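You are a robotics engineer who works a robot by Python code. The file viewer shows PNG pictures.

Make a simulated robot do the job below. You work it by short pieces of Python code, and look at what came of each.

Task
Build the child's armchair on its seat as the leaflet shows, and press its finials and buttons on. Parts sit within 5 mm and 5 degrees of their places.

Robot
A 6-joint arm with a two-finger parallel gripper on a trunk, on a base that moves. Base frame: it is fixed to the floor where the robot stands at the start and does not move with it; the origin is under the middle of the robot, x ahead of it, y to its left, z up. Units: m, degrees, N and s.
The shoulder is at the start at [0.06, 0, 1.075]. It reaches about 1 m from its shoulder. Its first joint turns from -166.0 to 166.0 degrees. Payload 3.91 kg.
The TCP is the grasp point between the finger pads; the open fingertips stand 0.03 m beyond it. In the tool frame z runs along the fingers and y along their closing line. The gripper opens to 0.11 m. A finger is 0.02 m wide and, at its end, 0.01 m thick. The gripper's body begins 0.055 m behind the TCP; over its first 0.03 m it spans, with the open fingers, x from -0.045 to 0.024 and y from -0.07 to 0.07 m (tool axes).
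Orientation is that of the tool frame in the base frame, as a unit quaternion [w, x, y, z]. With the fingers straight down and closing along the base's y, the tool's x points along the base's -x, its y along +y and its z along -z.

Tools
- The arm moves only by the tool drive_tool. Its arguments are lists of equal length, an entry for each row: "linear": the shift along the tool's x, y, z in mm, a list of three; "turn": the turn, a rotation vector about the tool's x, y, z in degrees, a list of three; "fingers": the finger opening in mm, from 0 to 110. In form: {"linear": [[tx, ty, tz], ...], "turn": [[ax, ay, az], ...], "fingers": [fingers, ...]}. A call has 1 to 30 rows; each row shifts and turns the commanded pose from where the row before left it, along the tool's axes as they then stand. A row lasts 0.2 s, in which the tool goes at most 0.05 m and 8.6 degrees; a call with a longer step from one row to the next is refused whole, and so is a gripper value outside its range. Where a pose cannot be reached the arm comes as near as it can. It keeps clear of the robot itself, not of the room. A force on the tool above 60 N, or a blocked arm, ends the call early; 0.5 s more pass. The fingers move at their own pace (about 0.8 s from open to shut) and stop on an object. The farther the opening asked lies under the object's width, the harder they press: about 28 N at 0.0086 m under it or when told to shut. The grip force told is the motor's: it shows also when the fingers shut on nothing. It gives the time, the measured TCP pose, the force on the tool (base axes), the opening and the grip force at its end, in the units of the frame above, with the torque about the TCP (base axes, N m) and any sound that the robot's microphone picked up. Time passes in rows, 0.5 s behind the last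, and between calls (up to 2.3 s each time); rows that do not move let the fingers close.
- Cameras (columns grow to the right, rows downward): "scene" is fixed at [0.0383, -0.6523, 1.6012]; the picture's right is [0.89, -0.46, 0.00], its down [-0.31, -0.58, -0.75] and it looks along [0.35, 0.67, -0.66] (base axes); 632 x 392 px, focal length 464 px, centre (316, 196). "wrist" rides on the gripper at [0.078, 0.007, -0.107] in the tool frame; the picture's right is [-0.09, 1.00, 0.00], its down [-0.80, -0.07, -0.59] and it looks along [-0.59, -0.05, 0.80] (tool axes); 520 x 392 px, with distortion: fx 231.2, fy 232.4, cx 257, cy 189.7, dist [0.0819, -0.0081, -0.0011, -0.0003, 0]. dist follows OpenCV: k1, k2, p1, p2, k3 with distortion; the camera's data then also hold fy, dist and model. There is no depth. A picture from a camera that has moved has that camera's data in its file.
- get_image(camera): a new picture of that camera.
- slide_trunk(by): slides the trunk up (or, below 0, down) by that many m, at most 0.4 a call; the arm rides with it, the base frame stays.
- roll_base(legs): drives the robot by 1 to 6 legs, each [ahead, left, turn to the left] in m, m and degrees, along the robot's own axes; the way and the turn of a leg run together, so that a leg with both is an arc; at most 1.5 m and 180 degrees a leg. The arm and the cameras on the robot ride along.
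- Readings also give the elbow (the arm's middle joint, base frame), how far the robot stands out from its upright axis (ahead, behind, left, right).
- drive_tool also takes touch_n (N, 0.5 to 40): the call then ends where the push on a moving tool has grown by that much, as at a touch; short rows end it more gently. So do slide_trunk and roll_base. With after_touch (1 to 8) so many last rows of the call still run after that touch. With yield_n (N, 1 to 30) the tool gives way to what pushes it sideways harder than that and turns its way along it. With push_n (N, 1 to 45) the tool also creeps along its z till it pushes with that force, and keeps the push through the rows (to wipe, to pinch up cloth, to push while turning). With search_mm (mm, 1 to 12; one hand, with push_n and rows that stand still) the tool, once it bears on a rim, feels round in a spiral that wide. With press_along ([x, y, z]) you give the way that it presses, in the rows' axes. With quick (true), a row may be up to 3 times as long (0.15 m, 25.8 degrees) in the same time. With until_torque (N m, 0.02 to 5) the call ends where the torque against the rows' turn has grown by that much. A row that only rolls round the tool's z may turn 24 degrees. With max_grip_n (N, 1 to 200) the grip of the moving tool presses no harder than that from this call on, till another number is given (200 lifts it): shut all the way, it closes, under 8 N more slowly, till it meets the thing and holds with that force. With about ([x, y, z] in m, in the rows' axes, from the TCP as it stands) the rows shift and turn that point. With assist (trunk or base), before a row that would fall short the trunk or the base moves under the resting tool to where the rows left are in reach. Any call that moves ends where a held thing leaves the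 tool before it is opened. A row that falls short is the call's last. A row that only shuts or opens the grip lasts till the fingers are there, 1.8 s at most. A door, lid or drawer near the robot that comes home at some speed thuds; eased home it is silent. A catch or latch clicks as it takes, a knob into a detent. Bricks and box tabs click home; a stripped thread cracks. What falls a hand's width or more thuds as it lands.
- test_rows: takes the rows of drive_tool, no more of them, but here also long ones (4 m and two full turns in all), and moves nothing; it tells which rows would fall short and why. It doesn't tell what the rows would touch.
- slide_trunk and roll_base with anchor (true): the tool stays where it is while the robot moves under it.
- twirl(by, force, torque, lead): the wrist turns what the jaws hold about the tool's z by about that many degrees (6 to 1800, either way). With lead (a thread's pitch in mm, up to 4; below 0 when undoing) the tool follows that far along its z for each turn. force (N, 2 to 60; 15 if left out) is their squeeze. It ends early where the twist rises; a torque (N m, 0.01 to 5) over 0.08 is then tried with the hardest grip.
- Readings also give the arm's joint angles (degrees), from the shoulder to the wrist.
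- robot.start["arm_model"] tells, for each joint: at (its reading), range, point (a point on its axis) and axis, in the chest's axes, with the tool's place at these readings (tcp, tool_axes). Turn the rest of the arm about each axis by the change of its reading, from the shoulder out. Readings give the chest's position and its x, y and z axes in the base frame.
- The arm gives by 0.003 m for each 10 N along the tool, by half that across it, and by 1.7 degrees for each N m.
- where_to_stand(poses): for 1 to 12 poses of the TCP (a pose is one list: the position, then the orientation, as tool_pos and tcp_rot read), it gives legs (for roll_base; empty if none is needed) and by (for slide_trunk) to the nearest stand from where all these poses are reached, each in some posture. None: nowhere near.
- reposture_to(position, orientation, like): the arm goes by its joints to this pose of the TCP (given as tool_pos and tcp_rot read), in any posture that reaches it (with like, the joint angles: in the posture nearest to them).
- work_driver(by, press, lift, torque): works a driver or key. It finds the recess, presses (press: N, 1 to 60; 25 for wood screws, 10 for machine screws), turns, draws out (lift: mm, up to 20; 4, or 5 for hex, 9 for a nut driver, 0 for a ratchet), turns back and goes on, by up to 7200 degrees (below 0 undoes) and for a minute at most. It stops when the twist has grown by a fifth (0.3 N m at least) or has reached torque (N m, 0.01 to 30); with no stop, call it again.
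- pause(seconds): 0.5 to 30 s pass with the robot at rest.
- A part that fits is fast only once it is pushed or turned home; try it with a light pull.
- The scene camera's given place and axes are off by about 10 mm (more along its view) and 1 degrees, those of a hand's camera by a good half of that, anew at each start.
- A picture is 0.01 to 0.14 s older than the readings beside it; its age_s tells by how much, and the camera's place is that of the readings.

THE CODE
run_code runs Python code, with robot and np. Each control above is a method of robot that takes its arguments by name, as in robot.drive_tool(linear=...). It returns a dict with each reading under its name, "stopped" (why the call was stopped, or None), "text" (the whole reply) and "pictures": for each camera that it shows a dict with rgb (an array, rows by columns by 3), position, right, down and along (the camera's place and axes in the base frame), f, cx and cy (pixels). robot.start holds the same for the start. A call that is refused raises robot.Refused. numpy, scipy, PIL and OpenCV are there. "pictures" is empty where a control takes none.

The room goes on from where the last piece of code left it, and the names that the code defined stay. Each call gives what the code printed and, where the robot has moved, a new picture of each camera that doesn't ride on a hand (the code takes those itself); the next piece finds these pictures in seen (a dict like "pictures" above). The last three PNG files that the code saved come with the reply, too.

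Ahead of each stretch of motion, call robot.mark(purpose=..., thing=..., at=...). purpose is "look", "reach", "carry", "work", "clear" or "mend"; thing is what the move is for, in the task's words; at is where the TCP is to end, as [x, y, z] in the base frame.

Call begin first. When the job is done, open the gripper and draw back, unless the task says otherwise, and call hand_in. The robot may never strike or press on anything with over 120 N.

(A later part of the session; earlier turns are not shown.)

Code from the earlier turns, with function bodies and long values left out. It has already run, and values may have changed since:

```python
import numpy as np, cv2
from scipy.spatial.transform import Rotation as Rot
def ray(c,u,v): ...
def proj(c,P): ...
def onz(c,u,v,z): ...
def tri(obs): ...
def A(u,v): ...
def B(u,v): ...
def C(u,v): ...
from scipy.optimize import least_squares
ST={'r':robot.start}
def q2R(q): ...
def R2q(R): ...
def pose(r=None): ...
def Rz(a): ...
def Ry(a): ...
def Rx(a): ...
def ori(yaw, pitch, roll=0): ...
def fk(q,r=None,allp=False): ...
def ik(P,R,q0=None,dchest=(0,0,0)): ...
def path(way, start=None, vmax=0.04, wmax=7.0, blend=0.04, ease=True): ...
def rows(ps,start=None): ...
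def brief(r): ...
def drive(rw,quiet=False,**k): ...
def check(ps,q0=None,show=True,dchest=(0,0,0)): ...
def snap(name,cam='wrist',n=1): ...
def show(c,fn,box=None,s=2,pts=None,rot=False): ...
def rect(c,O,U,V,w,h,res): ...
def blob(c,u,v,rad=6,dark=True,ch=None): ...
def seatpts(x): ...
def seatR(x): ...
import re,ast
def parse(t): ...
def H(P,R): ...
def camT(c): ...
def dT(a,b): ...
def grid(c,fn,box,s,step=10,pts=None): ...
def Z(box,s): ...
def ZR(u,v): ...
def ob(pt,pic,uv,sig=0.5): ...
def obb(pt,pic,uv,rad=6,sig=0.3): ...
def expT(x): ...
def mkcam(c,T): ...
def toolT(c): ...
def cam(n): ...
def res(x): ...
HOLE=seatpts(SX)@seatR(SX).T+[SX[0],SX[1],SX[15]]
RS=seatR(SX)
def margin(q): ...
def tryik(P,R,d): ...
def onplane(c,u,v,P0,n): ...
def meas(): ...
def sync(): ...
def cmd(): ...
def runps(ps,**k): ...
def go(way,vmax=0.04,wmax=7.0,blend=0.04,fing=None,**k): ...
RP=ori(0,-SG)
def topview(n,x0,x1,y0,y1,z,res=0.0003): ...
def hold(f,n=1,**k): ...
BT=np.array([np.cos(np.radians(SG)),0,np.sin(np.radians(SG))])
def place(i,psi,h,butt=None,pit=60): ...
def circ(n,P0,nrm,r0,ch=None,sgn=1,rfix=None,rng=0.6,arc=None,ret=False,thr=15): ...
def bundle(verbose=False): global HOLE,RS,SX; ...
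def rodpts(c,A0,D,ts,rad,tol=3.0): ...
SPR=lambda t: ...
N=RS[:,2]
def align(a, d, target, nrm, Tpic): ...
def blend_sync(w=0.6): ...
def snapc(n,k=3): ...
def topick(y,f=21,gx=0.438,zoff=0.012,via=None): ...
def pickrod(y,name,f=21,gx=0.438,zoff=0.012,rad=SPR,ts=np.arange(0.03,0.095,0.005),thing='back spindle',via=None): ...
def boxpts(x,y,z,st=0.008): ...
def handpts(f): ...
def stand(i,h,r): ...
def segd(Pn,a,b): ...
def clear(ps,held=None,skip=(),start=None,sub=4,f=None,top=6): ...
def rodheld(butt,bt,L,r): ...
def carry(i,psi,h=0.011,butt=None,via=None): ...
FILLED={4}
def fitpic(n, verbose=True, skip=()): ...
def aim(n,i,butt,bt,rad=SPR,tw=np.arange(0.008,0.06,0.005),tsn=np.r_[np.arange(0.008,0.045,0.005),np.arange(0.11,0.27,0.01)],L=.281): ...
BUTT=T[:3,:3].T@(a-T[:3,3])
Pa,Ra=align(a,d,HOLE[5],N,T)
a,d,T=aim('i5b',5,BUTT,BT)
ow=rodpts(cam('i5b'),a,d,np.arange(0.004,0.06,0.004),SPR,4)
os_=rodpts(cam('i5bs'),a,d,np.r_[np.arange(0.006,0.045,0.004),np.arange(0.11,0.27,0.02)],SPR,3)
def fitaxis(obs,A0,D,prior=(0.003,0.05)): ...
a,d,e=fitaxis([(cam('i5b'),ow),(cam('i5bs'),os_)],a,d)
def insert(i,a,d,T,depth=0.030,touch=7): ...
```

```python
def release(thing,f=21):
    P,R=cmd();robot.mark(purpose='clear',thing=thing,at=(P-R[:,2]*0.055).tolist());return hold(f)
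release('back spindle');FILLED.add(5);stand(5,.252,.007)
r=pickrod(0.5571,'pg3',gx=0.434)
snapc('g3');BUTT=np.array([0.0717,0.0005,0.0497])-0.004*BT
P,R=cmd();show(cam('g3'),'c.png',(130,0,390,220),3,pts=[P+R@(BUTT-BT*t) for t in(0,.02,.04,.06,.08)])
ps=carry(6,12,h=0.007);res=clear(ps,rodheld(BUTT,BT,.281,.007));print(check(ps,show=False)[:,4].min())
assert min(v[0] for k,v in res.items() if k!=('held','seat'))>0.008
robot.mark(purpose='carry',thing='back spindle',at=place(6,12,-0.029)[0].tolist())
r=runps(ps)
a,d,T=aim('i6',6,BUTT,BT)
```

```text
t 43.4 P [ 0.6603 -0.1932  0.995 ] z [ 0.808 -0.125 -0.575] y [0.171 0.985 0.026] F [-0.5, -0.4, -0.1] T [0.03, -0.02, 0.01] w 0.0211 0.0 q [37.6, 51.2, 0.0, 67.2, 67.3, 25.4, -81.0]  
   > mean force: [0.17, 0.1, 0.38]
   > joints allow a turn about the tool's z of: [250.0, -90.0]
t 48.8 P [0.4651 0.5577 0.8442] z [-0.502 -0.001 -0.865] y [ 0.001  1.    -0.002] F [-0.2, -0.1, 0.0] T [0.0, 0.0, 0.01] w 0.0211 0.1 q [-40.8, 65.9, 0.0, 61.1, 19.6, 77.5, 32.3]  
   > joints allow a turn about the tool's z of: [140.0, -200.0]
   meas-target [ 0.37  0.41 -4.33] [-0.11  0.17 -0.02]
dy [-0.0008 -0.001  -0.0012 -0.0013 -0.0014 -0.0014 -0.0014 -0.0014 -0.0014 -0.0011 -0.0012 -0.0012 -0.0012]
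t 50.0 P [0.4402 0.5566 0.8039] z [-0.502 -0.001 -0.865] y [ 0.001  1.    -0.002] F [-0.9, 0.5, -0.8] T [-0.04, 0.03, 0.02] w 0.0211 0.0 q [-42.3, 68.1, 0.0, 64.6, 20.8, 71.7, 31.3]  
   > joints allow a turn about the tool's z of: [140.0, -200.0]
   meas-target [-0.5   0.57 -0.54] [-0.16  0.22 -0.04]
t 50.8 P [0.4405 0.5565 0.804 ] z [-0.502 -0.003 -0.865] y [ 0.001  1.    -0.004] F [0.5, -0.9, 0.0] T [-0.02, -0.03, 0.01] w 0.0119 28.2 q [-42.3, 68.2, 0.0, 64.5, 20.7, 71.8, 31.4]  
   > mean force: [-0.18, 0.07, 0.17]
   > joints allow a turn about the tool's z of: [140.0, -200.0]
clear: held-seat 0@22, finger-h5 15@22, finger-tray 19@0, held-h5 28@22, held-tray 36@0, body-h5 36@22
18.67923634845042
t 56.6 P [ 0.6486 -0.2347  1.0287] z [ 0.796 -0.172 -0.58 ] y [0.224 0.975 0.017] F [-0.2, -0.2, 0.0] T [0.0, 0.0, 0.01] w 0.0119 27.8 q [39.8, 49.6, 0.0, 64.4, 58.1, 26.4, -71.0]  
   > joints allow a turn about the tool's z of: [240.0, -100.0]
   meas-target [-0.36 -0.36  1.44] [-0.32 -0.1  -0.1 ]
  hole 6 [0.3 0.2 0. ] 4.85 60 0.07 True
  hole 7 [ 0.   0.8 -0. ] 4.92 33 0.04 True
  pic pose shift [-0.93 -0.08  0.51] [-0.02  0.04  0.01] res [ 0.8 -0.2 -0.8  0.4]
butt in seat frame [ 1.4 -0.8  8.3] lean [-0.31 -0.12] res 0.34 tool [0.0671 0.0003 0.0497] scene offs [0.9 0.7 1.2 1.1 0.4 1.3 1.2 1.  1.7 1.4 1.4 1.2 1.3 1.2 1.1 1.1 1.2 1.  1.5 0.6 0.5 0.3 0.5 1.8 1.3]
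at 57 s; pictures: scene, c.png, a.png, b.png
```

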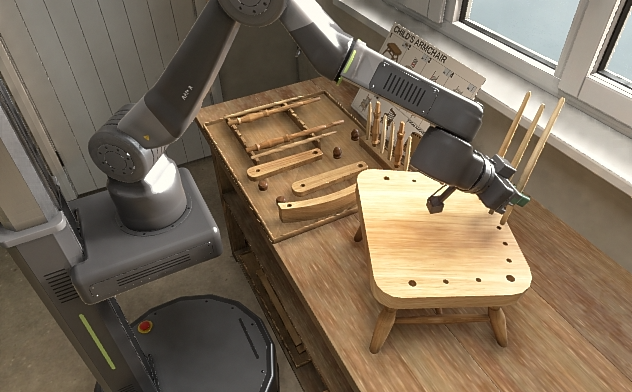

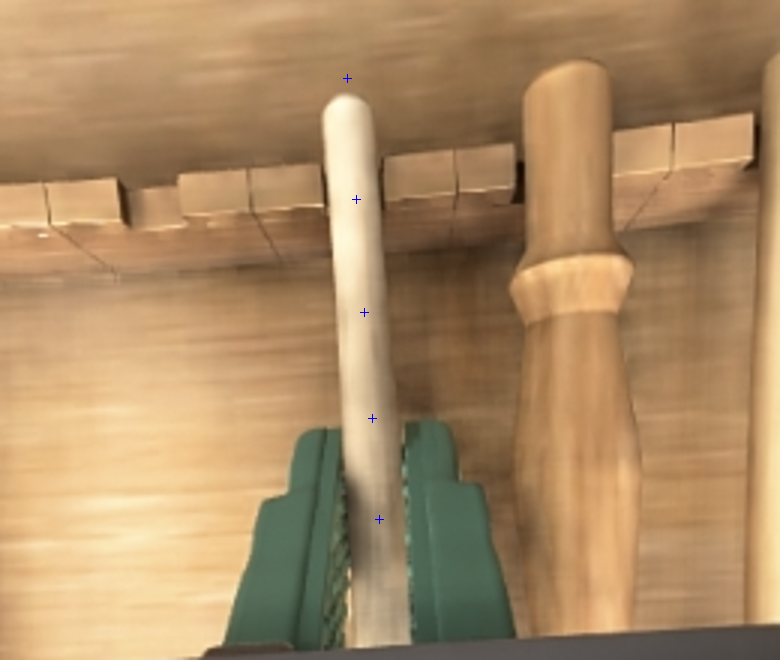

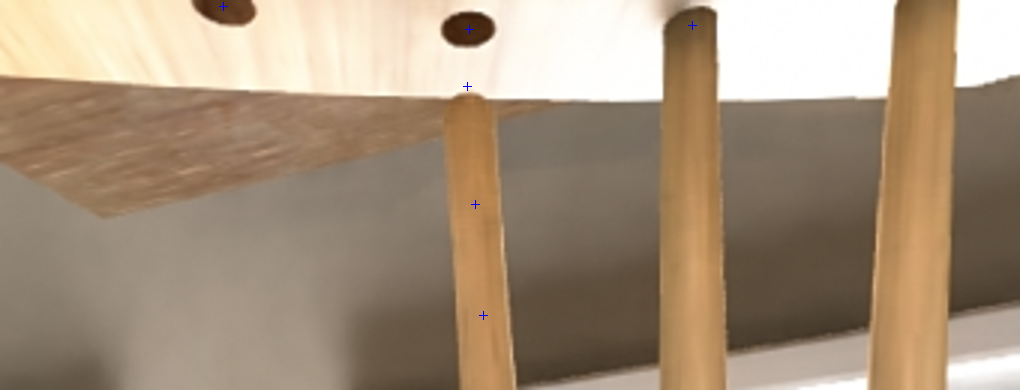

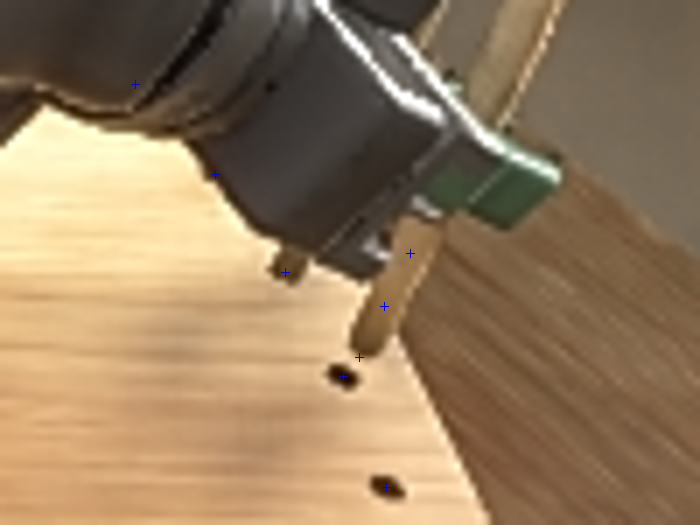

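```python
r,dep=insert(6,a,d,T,depth=0.033)
assert dep<-27
release('back spindle');FILLED.add(6);stand(6,.252,.007)
r=pickrod(0.3972,'pg4',gx=0.434)
snapc('g4');BUTT=np.array([0.0660,0.0003,0.0490])
P,R=cmd();show(cam('g4'),'c.png',(130,0,390,220),3,pts=[P+R@(BUTT-BT*t) for t in(0,.02,.04,.06,.08)])
ps=carry(7,8,h=0.007,via=np.array([0.50,0.03,1.085]));res=clear(ps,rodheld(BUTT,BT,.281,.007));print(check(ps,show=False)[:,4].min())
assert min(v[0] for k,v in res.items() if k!=('held','seat'))>0.008
robot.mark(purpose='carry',thing='back spindle',at=place(7,8,-0.029)[0].tolist())
r=runps(ps)
a,d,T=aim('i7',7,BUTT,BT)
```

```text
t 59.5 P [ 0.6436 -0.2321  0.9923] z [ 0.793 -0.174 -0.584] y [0.225 0.974 0.015] F [0.1, -1.5, 1.5] T [-0.06, 0.04, -0.03] w 0.0118 28.0 q [40.3, 52.2, 0.0, 65.7, 64.7, 25.0, -78.7] STOP stopped in row 10: the force on the tool changed by as much as was asked; the commanded pose now lies on the row's line, as far along as the tool got
   > joints allow a turn about the tool's z of: [250.0, -90.0]
   > stopped in row 10: the force on the tool changed by as much as was asked; the commanded pose now lies on the row's line, as far along as the tool got
   meas-target [-0.38 -0.57  4.69] [-0.17 -0.06 -0.1 ]
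depth [ -0.6  -0.7 -28.3]
t 60.8 P [ 0.6444 -0.2323  0.9912] z [ 0.792 -0.172 -0.585] y [0.224 0.974 0.016] F [-0.1, 0.2, -0.1] T [0.0, 0.05, 0.02] w 0.0208 0.0 q [40.4, 52.3, 0.0, 65.7, 64.7, 25.1, -78.7]  
   > mean force: [0.07, -0.6, 0.46]
   > joints allow a turn about the tool's z of: [250.0, -90.0]
t 65.8 P [0.4632 0.3972 0.8506] z [-0.502  0.001 -0.865] y [-0.001  1.     0.002] F [-0.6, 0.4, -0.6] T [0.03, 0.01, -0.05] w 0.0208 0.1 q [-28.0, 59.1, 0.0, 78.2, 14.5, 70.3, 19.4]  
   > joints allow a turn about the tool's z of: [150.0, -190.0]
   meas-target [-1.12  0.7   2.15] [0.16 0.17 0.17]
dy [-0.0009 -0.0015 -0.0015 -0.0011 -0.0013 -0.0011 -0.001  -0.0011 -0.0009 -0.0009 -0.0017 -0.0033 -0.0033]
t 67.0 P [0.4389 0.3956 0.8061] z [-0.502 -0.001 -0.865] y [-0.004  1.     0.001] F [-0.4, 0.3, -0.5] T [-0.01, -0.02, 0.01] w 0.0208 0.1 q [-29.0, 62.8, 0.0, 81.4, 15.8, 63.6, 18.2]  
   > joints allow a turn about the tool's z of: [150.0, -190.0]
   meas-target [-0.54 -0.61  1.7 ] [0.07 0.2  0.2 ]
t 67.7 P [0.439  0.3956 0.8064] z [-0.497 -0.002 -0.868] y [-0.001  1.    -0.002] F [-0.2, -0.2, -0.6] T [0.0, -0.03, 0.0] w 0.0114 28.2 q [-29.1, 62.6, 0.0, 81.6, 15.5, 63.2, 18.6]  
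   > mean force: [0.21, -0.01, 0.09]
   > joints allow a turn about the tool's z of: [150.0, -190.0]
clear: held-seat 0@19, finger-h6 17@19, finger-tray 19@0, held-h6 28@19, held-tray 34@0, held-blk0 38@3
21.41772321527448
t 72.2 P [ 0.6247 -0.2729  1.025 ] z [ 0.781 -0.226 -0.582] y [0.291 0.957 0.019] F [-0.9, 0.6, 0.6] T [-0.03, 0.01, 0.0] w 0.0114 28.4 q [42.9, 50.2, 0.0, 63.8, 57.3, 25.8, -69.6]  
   > joints allow a turn about the tool's z of: [240.0, -100.0]
   meas-target [-2.05 -3.13 -1.97] [ 0.18 -0.14 -0.14]
  hole 7 [ 1.6  0.  -0. ] 4.86 60 0.07 True
  hole 8 [ 1.9 -0.1  0. ] 4.9 60 0.04 True
  pic pose shift [-0.85  0.3  -0.35] [ 0.04  0.01 -0.03] res [ 0.4  0.4 -0.4 -0.4]
butt in seat frame [-0.8 -2.3  5.4] lean [0.69 0.05] res 0.43 tool [ 0.0659 -0.      0.0492] scene offs [ 0.3  0.2  0.3  0.3  0.2 -0.1 -1.4  0.6  0.1  1.2  1.6  1.4  1.2  1.3  1.5  1.4  1.4  1.4  1.6  1.1  1.   1.4  1.4  1.4  1.5]
at 72 s; pictures: scene, c.png, a.png, b.png
```

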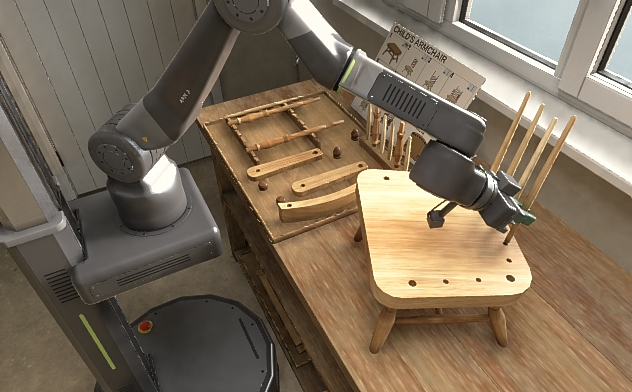

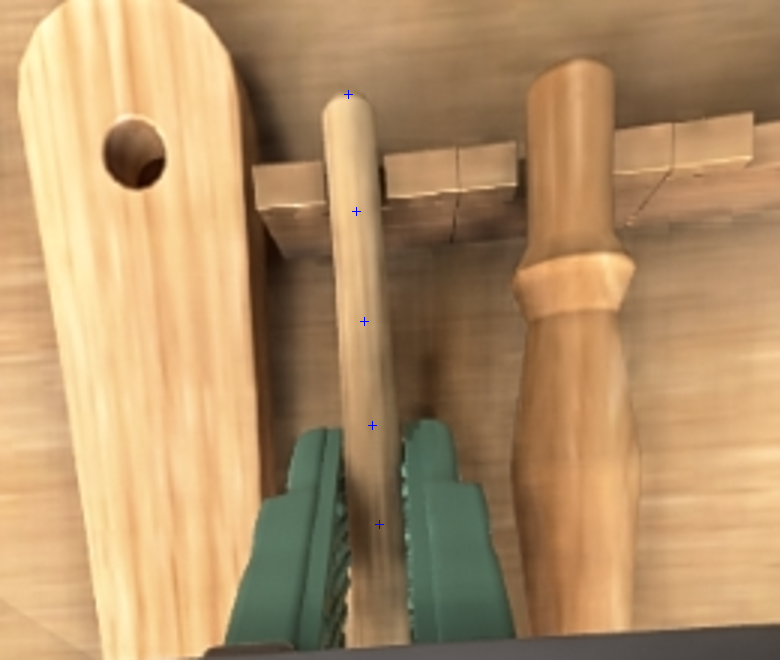

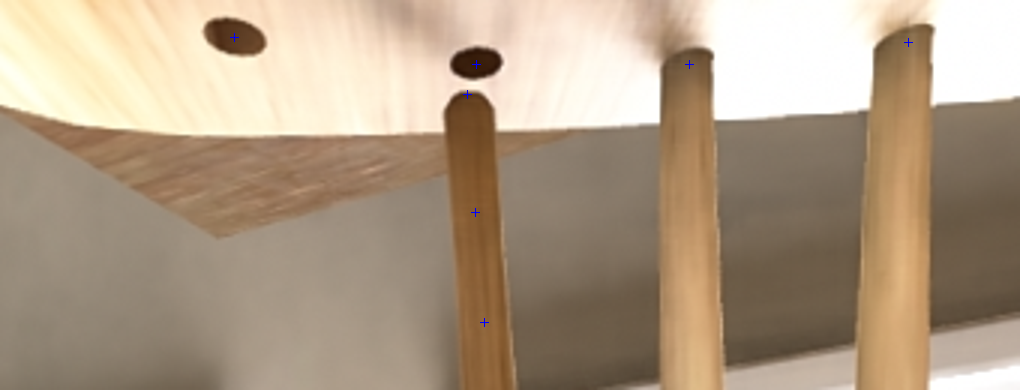

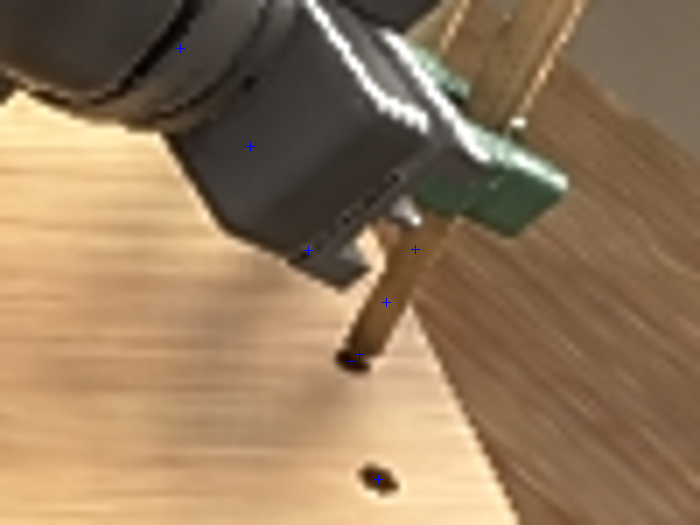

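```python
def blend_sync(w=0.6,wr=0.25):
    m=meas();c0=ST['cmd'];ST['cmd']=H(c0[:3,3]*(1-w)+m[:3,3]*w,Rot.from_matrix([c0[:3,:3],m[:3,:3]]).mean(weights=[1-wr,wr]).as_matrix())
def runps(ps,**k):
    rw=rows(ps,start=cmd());n=len(ps);P0,R0=cmd()
    for i in range(0,n,30):
        r=drive({kk:v[i:i+30] for kk,v in rw.items()},**k)
        if r['stopped']: break
    if r['stopped'] or any(x in k for x in('push_n','yield_n')):
        m=meas();mm=re.search(r'row (\d+)',r['stopped'] or '');j=min(i+int(mm.group(1))-1,n-1) if mm else n-1
        Rp=ps[j-1][1] if j>0 else R0
        ST['cmd']=H(m[:3,3],ps[j][1]) if Rot.from_matrix(Rp.T@ps[j][1]).magnitude()<1e-3 and 'yield_n' not in k else m
    else: ST['cmd']=H(ps[-1][0],ps[-1][1])
    print('   meas-target',*dT(meas(),H(ps[-1][0],ps[-1][1])))
    return r
r,dep=insert(7,a,d,T,depth=0.032)
assert dep<-26.5
release('back spindle');FILLED.add(7);stand(7,.252,.007)
r=pickrod(0.6368,'pg5',gx=0.434,via=np.array([0.52,0.08,1.06]))
snapc('g5')
P,R=cmd();show(cam('g5'),'c.png',(130,0,390,220),3,pts=[P+R@(BUTT-BT*t) for t in(0,.02,.04,.06,.08)])
ps=carry(8,4,h=0.008,via=np.array([0.49,0.02,1.085]));res=clear(ps,rodheld(BUTT,BT,.281,.007));print(check(ps,show=False)[:,4].min())
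assert min(v[0] for k,v in res.items() if k!=('held','seat'))>0.008
robot.mark(purpose='carry',thing='back spindle',at=place(8,4,-0.029)[0].tolist())
r=runps(ps)
a,d,T=aim('i8',8,BUTT,BT)
```

```text
t 74.9 P [ 0.6238 -0.2678  0.9925] z [ 0.784 -0.229 -0.577] y [0.291 0.957 0.015] F [-0.5, 0.1, 0.3] T [-0.01, -0.01, 0.04] w 0.0114 28.3 q [43.4, 52.7, 0.0, 64.7, 64.9, 24.4, -78.2] STOP stopped in row 10: the force on the tool changed by as much as was asked; the commanded pose now lies on the row's line, as far along as the tool got
   > joints allow a turn about the tool's z of: [250.0, -90.0]
   > stopped in row 10: the force on the tool changed by as much as was asked; the commanded pose now lies on the row's line, as far along as the tool got
   meas-target [ 1.23 -0.14  5.19] [ 0.05  0.24 -0.  ]
depth [  0.6   0.4 -27.7]
t 76.4 P [ 0.6236 -0.266   0.9934] z [ 0.788 -0.23  -0.571] y [0.291 0.957 0.016] F [-0.2, 0.2, -0.3] T [-0.01, -0.04, 0.0] w 0.021 0.0 q [43.6, 52.5, 0.0, 65.2, 66.5, 24.3, -79.9]  
   > mean force: [0.04, -0.07, 0.57]
   > joints allow a turn about the tool's z of: [250.0, -90.0]
t 82.3 P [0.4627 0.6363 0.8473] z [-0.5    0.003 -0.866] y [0.004 1.    0.001] F [0.5, 0.5, 0.3] T [-0.02, -0.01, 0.0] w 0.021 0.0 q [-46.0, 69.9, 0.0, 50.0, 21.4, 82.4, 39.0]  
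   > joints allow a turn about the tool's z of: [130.0, -210.0]
   meas-target [-2.32 -0.21 -0.88] [ 0.05  0.06 -0.18]
dy [-0.0007 -0.0008  0.     -0.0002  0.     -0.0002 -0.0001 -0.0008 -0.0002 -0.0009 -0.0007 -0.0007 -0.0007]
t 83.5 P [0.4393 0.6383 0.8044] z [-0.5    0.003 -0.866] y [0.004 1.    0.001] F [0.3, -0.4, -0.2] T [-0.02, 0.0, 0.02] w 0.021 0.1 q [-47.6, 72.4, 0.0, 52.8, 22.4, 76.9, 38.1]  
   > joints allow a turn about the tool's z of: [130.0, -210.0]
   meas-target [-0.85  2.25  0.1 ] [ 0.12  0.1  -0.17]
t 84.3 P [0.4403 0.6371 0.8055] z [-0.502 -0.005 -0.865] y [-0.005  1.    -0.003] F [0.0, -1.6, 0.9] T [-0.05, 0.0, 0.01] w 0.012 28.4 q [-47.6, 72.4, 0.0, 52.6, 22.1, 77.3, 38.0]  
   > mean force: [-0.44, -0.99, 0.33]
   > joints allow a turn about the tool's z of: [130.0, -210.0]
clear: held-seat 1@25, finger-h7 18@25, finger-tray 19@0, held-h7 28@25, held-tray 34@0, body-h7 43@25
20.62666906245341
t 90.6 P [ 0.6043 -0.3014  1.0297] z [ 0.761 -0.278 -0.587] y [0.349 0.937 0.008] F [0.2, 0.4, -0.1] T [0.0, -0.01, 0.03] w 0.012 28.1 q [45.1, 50.2, 0.0, 63.5, 54.9, 24.8, -67.0]  
   > joints allow a turn about the tool's z of: [240.0, -100.0]
   meas-target [1.59 3.19 0.05] [0.11 0.13 0.32]
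  hole 8 [ 1.9 -1.6  0. ] 4.9 60 0.05 True
  hole 9 [ 1.5 -1.4  0. ] 7.91 34 0.05 True
  pic pose shift [-0.34  1.67 -0.24] [0.03 0.04 0.03] res [ 0.9 -0.6 -0.6  0.5]
butt in seat frame [-1.1  3.6  7.7] lean [ 0.57 -0.12] res 0.34 tool [0.066  0.0004 0.0489] scene offs [ 0.   0.   0.   0.1  0.1 -0.1 -0.1 -0.3 -0.6 -0.6 -0.6 -0.6  1.   1.   1.1  1.1  1.2  1.2  1.3  1.2 -2.   1.   1.3  1.3  1.4]
at 91 s; pictures: scene, c.png, a.png, b.png
```

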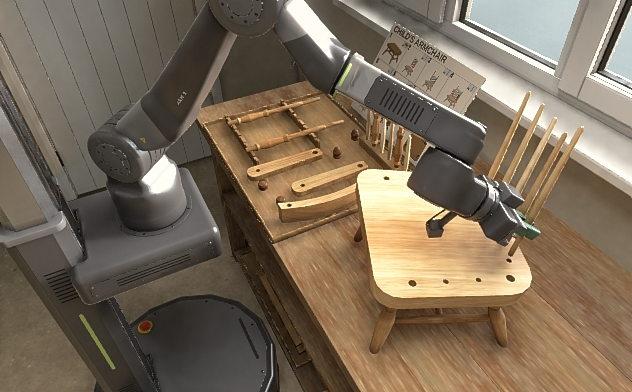

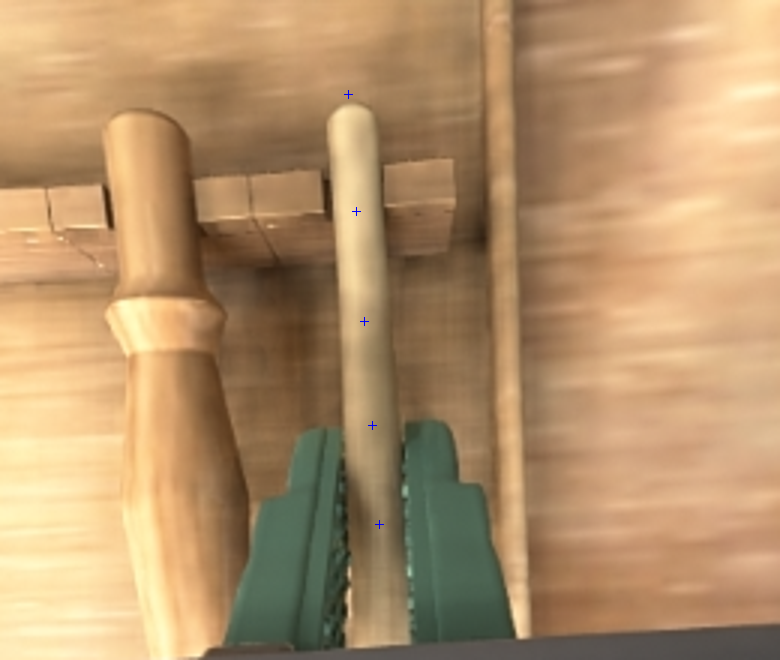

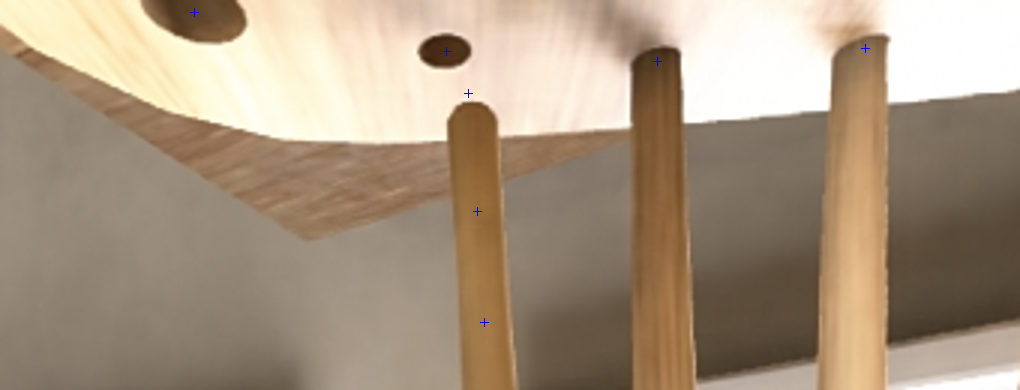

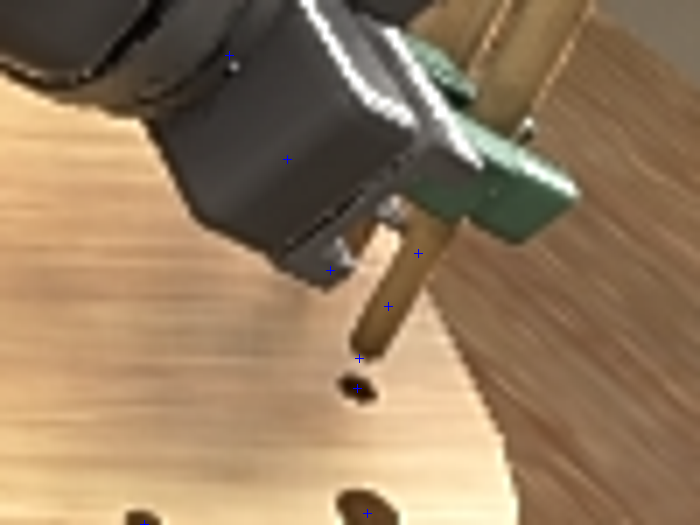

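```python
r,dep=insert(8,a,d,T,depth=0.033)
assert dep<-26.5
release('back spindle');FILLED.add(8);stand(8,.252,.007)
POR=lambda t:np.interp(t,[0,0.029,0.031,0.034,0.042,0.072,0.121,0.133,0.138,0.139,0.262,0.264,0.327],[.0078,.0078,.012,.0125,.009,.013,.009,.0125,.0125,.008,.008,.0065,.0065])
r=pickrod(0.597,'pg6',f=40,gx=0.430,rad=POR,ts=np.arange(0.048,0.10,0.005),thing='back post',via=np.array([0.51,0.06,1.06]))
snapc('g6');BUTT=np.array([0,0,0.012])+0.0718*BT
P,R=cmd();show(cam('g6'),'c.png',(130,0,390,220),3,pts=[P+R@(BUTT-BT*t) for t in(0,.02,.04,.06,.08)])
```

```text
t 92.2 P [ 0.6036 -0.3054  1.0185] z [ 0.767 -0.283 -0.575] y [0.351 0.936 0.007] F [-0.7, -0.3, 1.3] T [0.02, -0.03, 0.02] w 0.012 28.3 q [45.8, 51.4, 0.0, 63.1, 58.4, 24.5, -71.0] STOP stopped in row 5: the force on the tool changed by as much as was asked; the commanded pose now lies on the row's line, as far along as the tool got
   > joints allow a turn about the tool's z of: [240.0, -100.0]
   > stopped in row 5: the force on the tool changed by as much as was asked; the commanded pose now lies on the row's line, as far along as the tool got
   meas-target [ 5.   -1.48 29.48] [ 0.05 -0.11  0.16]
depth [ 2.2  0.8 -3.1]
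Traceback (most recent call last):
  File "code40", line 3, in <module>
    assert dep<-26.5
           ^^^^^^^^^
AssertionError
at 92 s; pictures: scene
```

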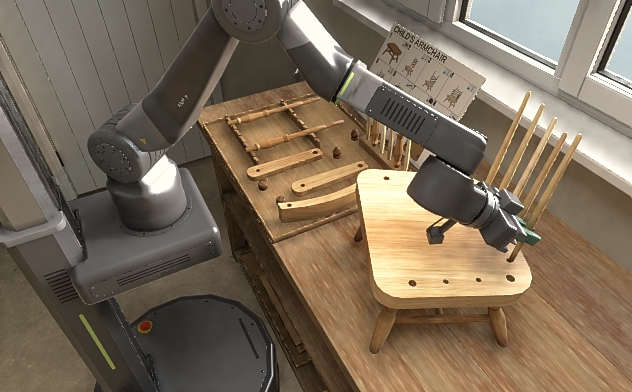

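```python
c=snapc('i8b',4);snap('i8bs','scene',n=4)
show(c,'a.png',(200,0,300,70),10,pts=[HOLE[8]]);u,v=proj(cam('i8bs'),HOLE[8])[0].astype(int);show(cam('i8bs'),'b.png',(u-20,v-25,u+25,v+12),20,pts=[HOLE[8]])
print(dT(ST['cmd'],T))
```

```text
(array([  0.45,  -4.66, -10.87]), array([-0.38, -0.51, -0.02]))
at 92 s; pictures: a.png, b.png
```

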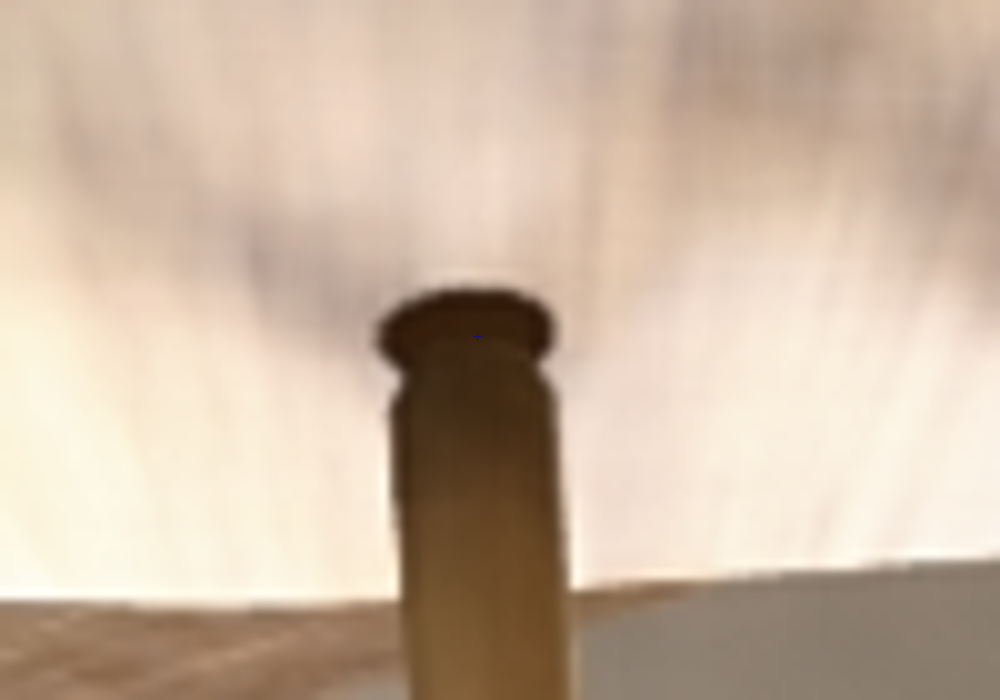

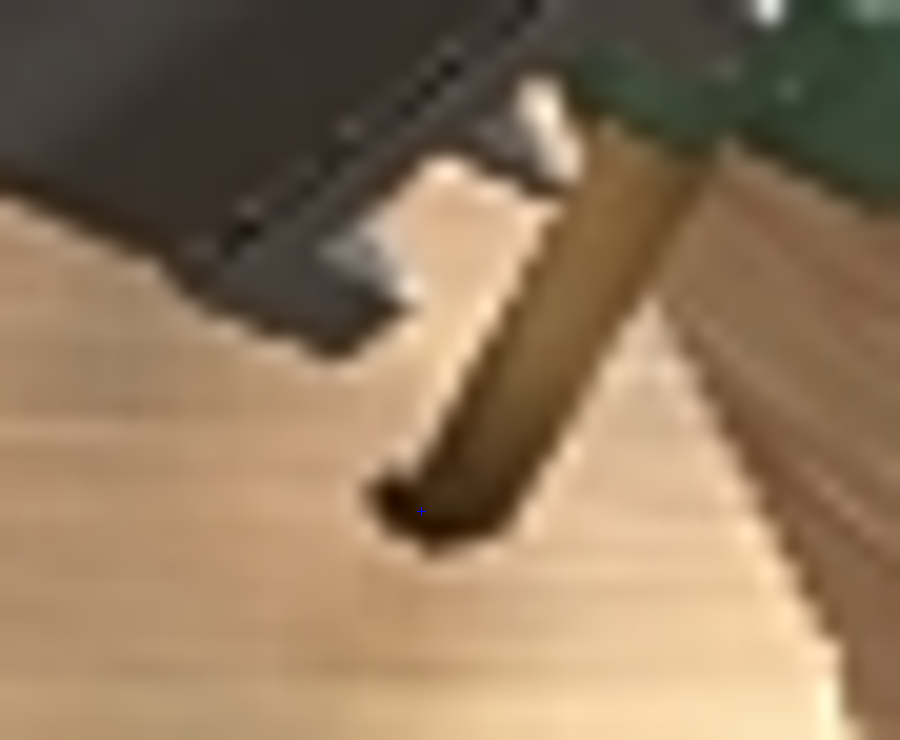

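```python
P,R=cmd();Pa=P+RS@[-0.0023,-0.0003,0]
robot.mark(purpose='mend',thing='back spindle',at=(Pa-N*0.028).tolist())
r=runps([(Pa+N*h,R,0) for h in [0.001]+list(np.arange(-0.002,-0.034,-0.004))],touch_n=7)
dep=RS.T@(meas()[:3,3]-Pa)*1000;print(dep)
```

```text
t 94.8 P [ 0.5996 -0.304   0.9928] z [ 0.769 -0.281 -0.575] y [0.351 0.936 0.012] F [0.1, 1.3, 1.1] T [0.09, -0.03, 0.0] w 0.012 27.8 q [46.7, 53.2, 0.0, 64.0, 64.8, 24.1, -78.1] STOP stopped in row 9: the force on the tool changed by as much as was asked; the commanded pose now lies on the row's line, as far along as the tool got
   > joints allow a turn about the tool's z of: [250.0, -90.0]
   > stopped in row 9: the force on the tool changed by as much as was asked; the commanded pose now lies on the row's line, as far along as the tool got
   meas-target [ 0.69 -0.48  4.42] [ 0.26 -0.35  0.21]
[  0.3762  -0.1417 -25.5214]
at 95 s; pictures: scene
```

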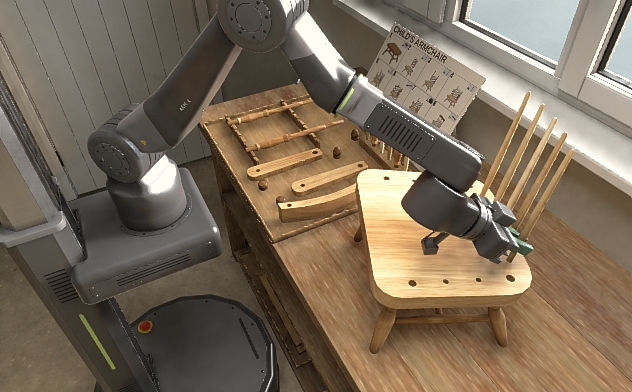

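```python
release('back spindle');FILLED.add(8);stand(8,.252,.007)
POR=lambda t:np.interp(t,[0,0.029,0.031,0.034,0.042,0.072,0.121,0.133,0.138,0.139,0.262,0.264,0.327],[.0078,.0078,.012,.0125,.009,.013,.009,.0125,.0125,.008,.008,.0065,.0065])
def topick(y,f=21,gx=0.438,zoff=0.012,via=None):
    P,R=cmd();hd=R[:,2]-N*(R[:,2]@N);hd/=np.linalg.norm(hd);f0=ST['f']
    Pg=np.array([gx,y,0.7945])-zoff*RP[:,2]
    P1=P-hd*0.06+N*0.02
    way=[(P1,R,f0),(via if via is not None else np.array([0.55,0.10,1.06]),ori(-5,32),f),(np.array([0.50,y-0.07,0.93]),ori(0,-18),f),(Pg-0.05*RP[:,2],RP,f)]
    return path(way,start=cmd(),blend=0.03,vmax=0.045,wmax=7.5),Pg
r=pickrod(0.597,'pg6',f=40,gx=0.430,rad=POR,ts=np.arange(0.048,0.10,0.005),thing='back post',via=np.array([0.51,0.06,1.06]))
snapc('g6');BUTT=np.array([0,0,0.012])+0.0718*BT
P,R=cmd();show(cam('g6'),'c.png',(130,0,390,220),3,pts=[P+R@(BUTT-BT*t) for t in(0,.02,.04,.06,.08)])
```

```text
t 95.6 P [ 0.6001 -0.3044  0.9923] z [ 0.767 -0.28  -0.578] y [0.348 0.937 0.008] F [0.6, -0.6, 0.1] T [-0.01, 0.01, 0.02] w 0.021 0.0 q [46.5, 53.3, 0.0, 64.0, 64.1, 23.8, -77.5]  
   > mean force: [0.59, 0.94, 0.64]
   > joints allow a turn about the tool's z of: [250.0, -90.0]
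t 101.4 P [0.4603 0.5966 0.848 ] z [-0.5   -0.001 -0.866] y [ 0.001  1.    -0.002] F [-0.1, -1.0, 0.0] T [0.0, 0.02, 0.04] w 0.0399 0.1 q [-43.8, 67.1, 0.0, 56.9, 20.6, 79.3, 35.9]  
   > joints allow a turn about the tool's z of: [130.0, -200.0]
   meas-target [-1.36 -0.67 -0.71] [-0.11  0.03 -0.14]
dy [ 0.0007  0.0007  0.0008  0.0001  0.001  -0.0002 -0.0016 -0.0001  0.0006  0.0016  0.0005]
t 102.6 P [0.4366 0.5985 0.8052] z [-0.5   -0.001 -0.866] y [ 0.001  1.    -0.002] F [-0.2, 0.0, 0.1] T [-0.02, 0.02, 0.05] w 0.0399 0.0 q [-45.3, 69.9, 0.0, 59.6, 21.7, 73.7, 35.0]  
   > joints allow a turn about the tool's z of: [130.0, -200.0]
   meas-target [ 0.24  0.43 -0.57] [-0.16  0.08 -0.15]
t 103.4 P [0.437  0.5984 0.805 ] z [-0.5   -0.003 -0.866] y [ 0.001  1.    -0.004] F [0.4, 1.1, 0.4] T [-0.01, 0.06, -0.02] w 0.0228 28.2 q [-45.3, 70.0, 0.0, 59.5, 21.6, 73.8, 35.0]  
   > mean force: [0.12, 0.19, -0.1]
   > joints allow a turn about the tool's z of: [130.0, -200.0]
at 103 s; pictures: scene, c.png
```

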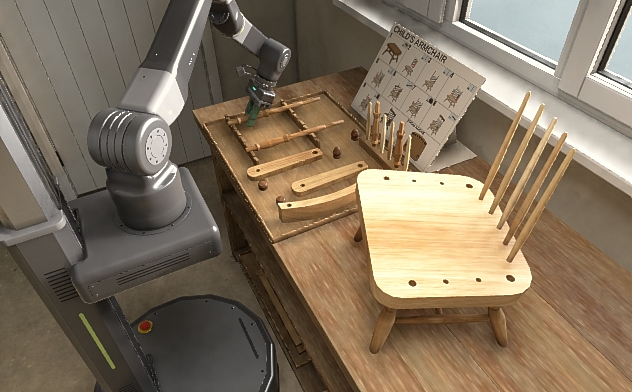

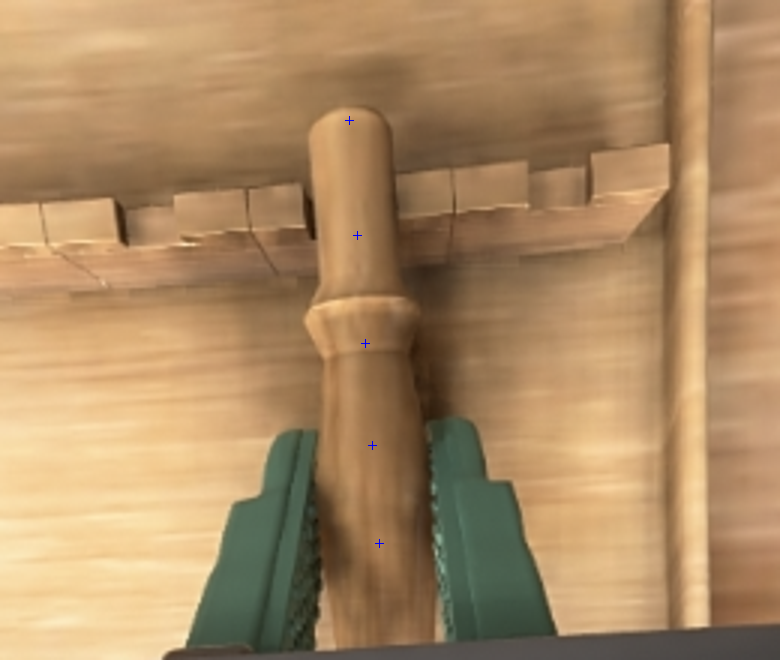

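```python
BUTT=np.array([0,0,0.011])+0.0725*BT
ps=carry(9,0,h=0.008,via=np.array([0.48,0.02,1.085]));held=rodheld(BUTT,BT,.327,.009);res=clear(ps,held,f=24);print(check(ps,show=False)[:,4].min())
assert min(v[0] for k,v in res.items() if k!=('held','seat'))>0.008
robot.mark(purpose='carry',thing='back post',at=place(9,0,-0.029)[0].tolist())
r=runps(ps)
TW=np.r_[np.arange(0.004,0.027,0.003),0.05,0.055,0.06];TSP=np.r_[np.arange(0.005,0.027,0.003),np.arange(0.15,0.26,0.01),np.arange(0.27,0.32,0.01)]
a,d,T=aim('i9',9,BUTT,BT,POR,TW,TSP,.327)
```

```text
clear: held-seat -1@24, finger-h8 12@24, finger-tray 20@0, held-h8 27@24, held-tray 32@0, body-h8 45@24
20.856746292555357
t 109.5 P [ 0.5764 -0.3345  1.0267] z [ 0.736 -0.339 -0.586] y [ 0.418  0.909 -0.002] F [0.8, -0.4, -0.1] T [0.01, 0.01, -0.02] w 0.0228 28.0 q [48.2, 50.5, 0.0, 63.3, 54.2, 23.7, -66.3]  
   > joints allow a turn about the tool's z of: [240.0, -100.0]
   meas-target [ 1.33 -0.08 -0.04] [-0.06  0.14  0.14]
  hole 9 [-0.  -0.2 -0. ] 7.74 60 0.07 True
  pic pose shift [ 0.09  0.17 -0.  ] [ 0.01 -0.    0.  ] res [ 0. -0.]
butt in seat frame [-0.9  0.6  8. ] lean [ 0.14 -0.  ] res 0.23 tool [0.0636 0.0001 0.0459] scene offs [-0.9 -0.8 -0.8 -0.8 -0.8 -0.9 -0.8 -0.7 -0.8 -1.3 -2.4 -2.1  0.3  0.2  0.  -1.  -0.8 -0.5 -1.7 -1.7 -0.6 -0.6 -0.7 -0.6 -0.5]
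at 110 s; pictures: scene, a.png, b.png
```

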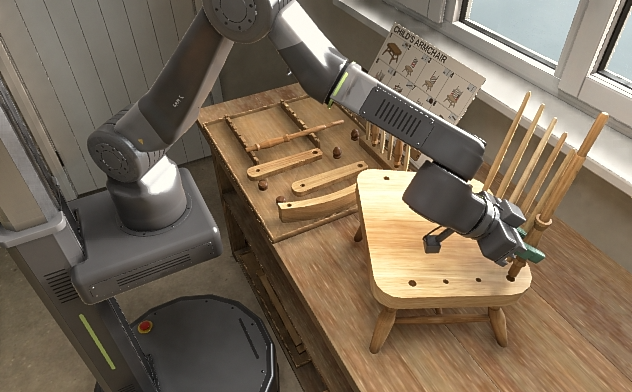

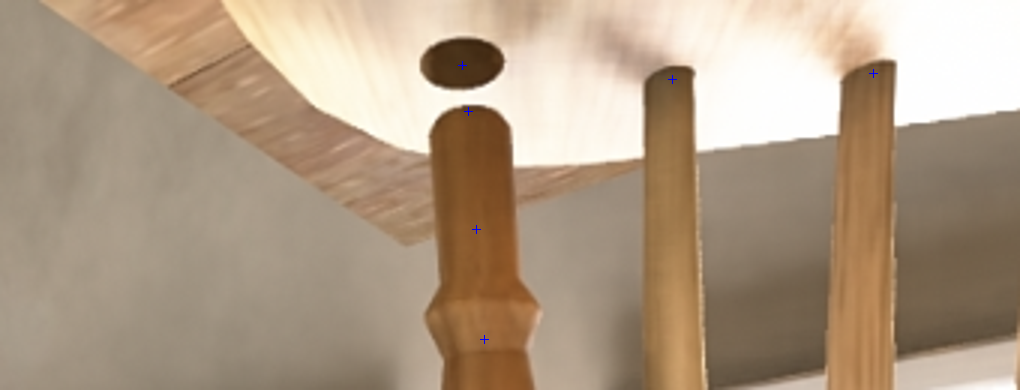

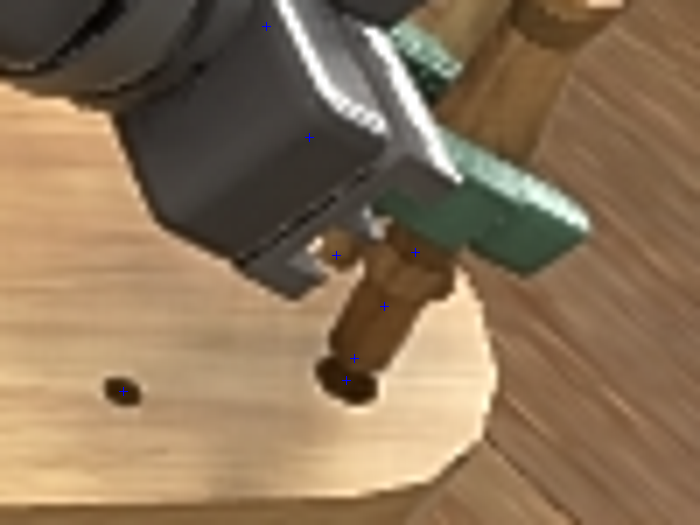

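```python
r,dep=insert(9,a+RS[:,0]*0.0004,d,T,depth=0.032)
c=snapc('i9b',3);show(c,'a.png',(130,30,390,200),4,pts=[HOLE[9]])
```

```text
t 112.2 P [ 0.572  -0.3332  0.9902] z [ 0.74  -0.344 -0.579] y [ 0.417  0.909 -0.007] F [1.3, -3.0, 0.8] T [-0.12, -0.06, -0.02] w 0.0228 28.0 q [49.2, 53.2, 0.0, 64.3, 63.2, 22.1, -76.6] STOP stopped in row 10: the force on the tool changed by as much as was asked; the commanded pose now lies on the row's line, as far along as the tool got
   > joints allow a turn about the tool's z of: [250.0, -90.0]
   > stopped in row 10: the force on the tool changed by as much as was asked; the commanded pose now lies on the row's line, as far along as the tool got
   meas-target [ 0.7  -0.01  4.99] [-0.43 -0.11  0.11]
depth [  0.1   0.3 -28. ]
at 112 s; pictures: scene, a.png
```

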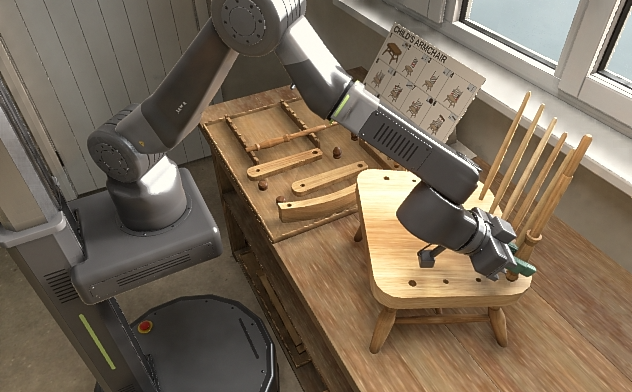

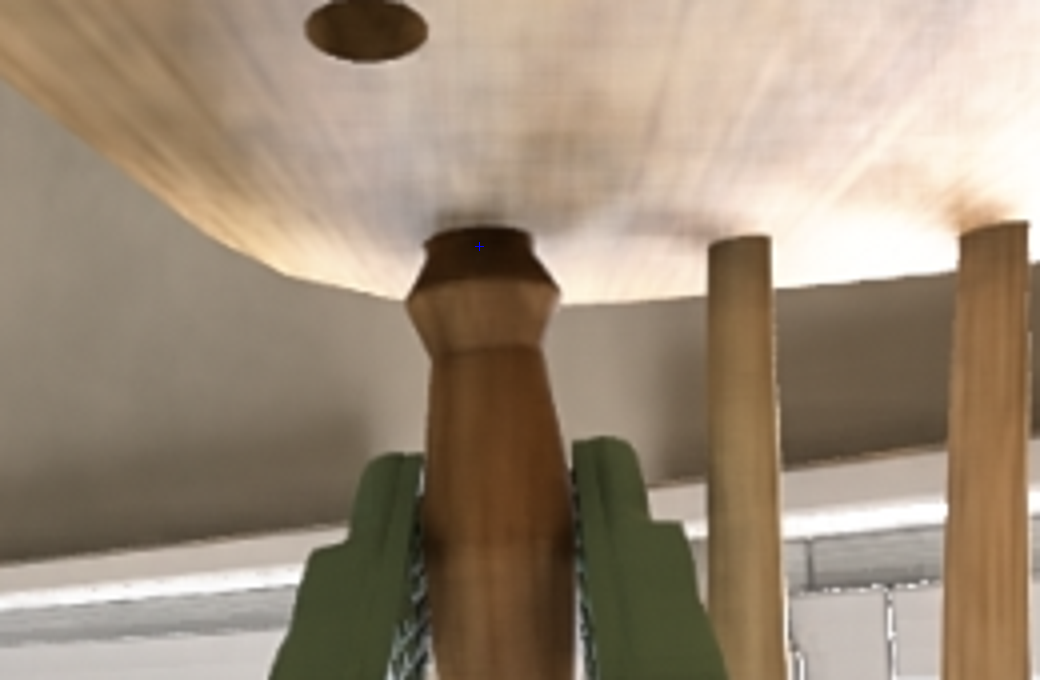

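```python
release('back post',33);FILLED.add(9);stand(9,.30,.011)
r=pickrod(0.4372,'pg7',f=40,gx=0.430,rad=POR,ts=np.arange(0.048,0.10,0.005),thing='back post',via=np.array([0.50,0.05,1.06]))
snapc('g7');BUTT=np.array([0.0636,0.0001,0.0459])
P,R=cmd();show(cam('g7'),'c.png',(130,0,390,220),3,pts=[P+R@(BUTT-BT*t) for t in(0,.02,.04,.06,.08)])
ps=carry(3,15,h=0.008,via=np.array([0.53,0.12,1.075]));held=rodheld(BUTT,BT,.327,.009);res=clear(ps,held,f=24);print(check(ps,show=False)[:,3:5].T.round())
assert min(v[0] for k,v in res.items() if k!=('held','seat'))>0.006
robot.mark(purpose='carry',thing='back post',at=place(3,15,-0.028)[0].tolist())
r=runps(ps)
a,d,T=aim('i3',3,BUTT,BT,POR,TW,TSP,.327)
```

```text
t 113.0 P [ 0.5721 -0.3331  0.9904] z [ 0.738 -0.336 -0.586] y [0.416 0.909 0.002] F [0.1, 0.2, 0.9] T [-0.02, 0.0, 0.02] w 0.0329 0.0 q [49.1, 53.2, 0.0, 64.2, 61.6, 22.6, -74.7]  
   > mean force: [0.26, -1.2, 0.17]
   > joints allow a turn about the tool's z of: [250.0, -90.0]
t 118.3 P [0.4614 0.437  0.8479] z [-0.497  0.001 -0.868] y [-0.001  1.     0.002] F [-0.4, 0.1, -0.8] T [0.0, -0.01, -0.01] w 0.0409 0.1 q [-31.8, 60.2, 0.0, 75.6, 16.0, 70.9, 22.7]  
   > joints allow a turn about the tool's z of: [150.0, -190.0]
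   meas-target [-0.49  0.01 -0.56] [ 0.09 -0.14  0.12]
dy [ 0.0012 -0.0009 -0.001   0.0004 -0.0008 -0.0007 -0.0008 -0.0013  0.     -0.001  -0.0012]
t 119.6 P [0.4359 0.4355 0.8047] z [-0.497  0.001 -0.868] y [-0.001  1.     0.002] F [-1.3, 0.0, 0.6] T [0.01, -0.01, -0.01] w 0.0409 0.0 q [-33.1, 63.6, 0.0, 78.7, 17.4, 64.4, 21.5]  
   > joints allow a turn about the tool's z of: [150.0, -190.0]
   meas-target [ 0.35  0.15 -0.65] [ 0.11 -0.18  0.14]
t 120.3 P [0.4373 0.4363 0.8046] z [-0.497 -0.001 -0.868] y [-0.002  1.     0.001] F [-0.7, -0.4, 0.4] T [-0.03, -0.01, -0.04] w 0.023 28.7 q [-33.0, 63.8, 0.0, 78.5, 17.4, 64.4, 21.5]  
   > mean force: [0.12, 0.1, -0.1]
   > joints allow a turn about the tool's z of: [150.0, -190.0]
clear: held-seat -1@17, finger-h4 10@17, finger-tray 20@0, held-h4 27@17, held-blk0 32@3, body-h4 32@17
[[ 17.  15.  11.   7.   3.  -2.  -6. -10. -13. -14.  -9.   8.  26.  42.  53.  61.  64.  63.]
 [ 66.  65.  59.  54.  48.  43.  37.  30.  24.  17.  12.  11.  12.  14.  17.  19.  19.  19.]]
t 125.0 P [ 0.6812 -0.1111  1.026 ] z [ 0.806 -0.119 -0.579] y [0.168 0.985 0.031] F [-0.7, 0.0, -1.0] T [-0.01, 0.04, -0.02] w 0.023 27.8 q [29.0, 45.4, 0.0, 73.1, 63.3, 18.7, -72.2]  
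   > joints allow a turn about the tool's z of: [240.0, -100.0]
   meas-target [ 1.88  0.38 -0.52] [ 0.19 -0.11  0.13]
  hole 3 [2.3 0.1 0. ] 7.8 60 0.08 True
  pic pose shift [-0.49  0.46 -0.85] [0.01 0.02 0.  ] res [ 0.1 -0.2]
butt in seat frame [-0.9  0.7  6.9] lean [ 0.21 -0.15] res 0.18 tool [0.0642 0.0002 0.0448] scene offs [-0.4 -0.5 -0.4 -0.6 -0.8 -0.8 -0.6 -0.6  0.3  0.3  0.3 -0.4 -0.4 -0.1 -0.1 -0.1 -0.1 -0.2 -0.4  0.9  0.   0.   0.1  0.1  0.2]
at 125 s; pictures: scene, c.png, a.png, b.png
```

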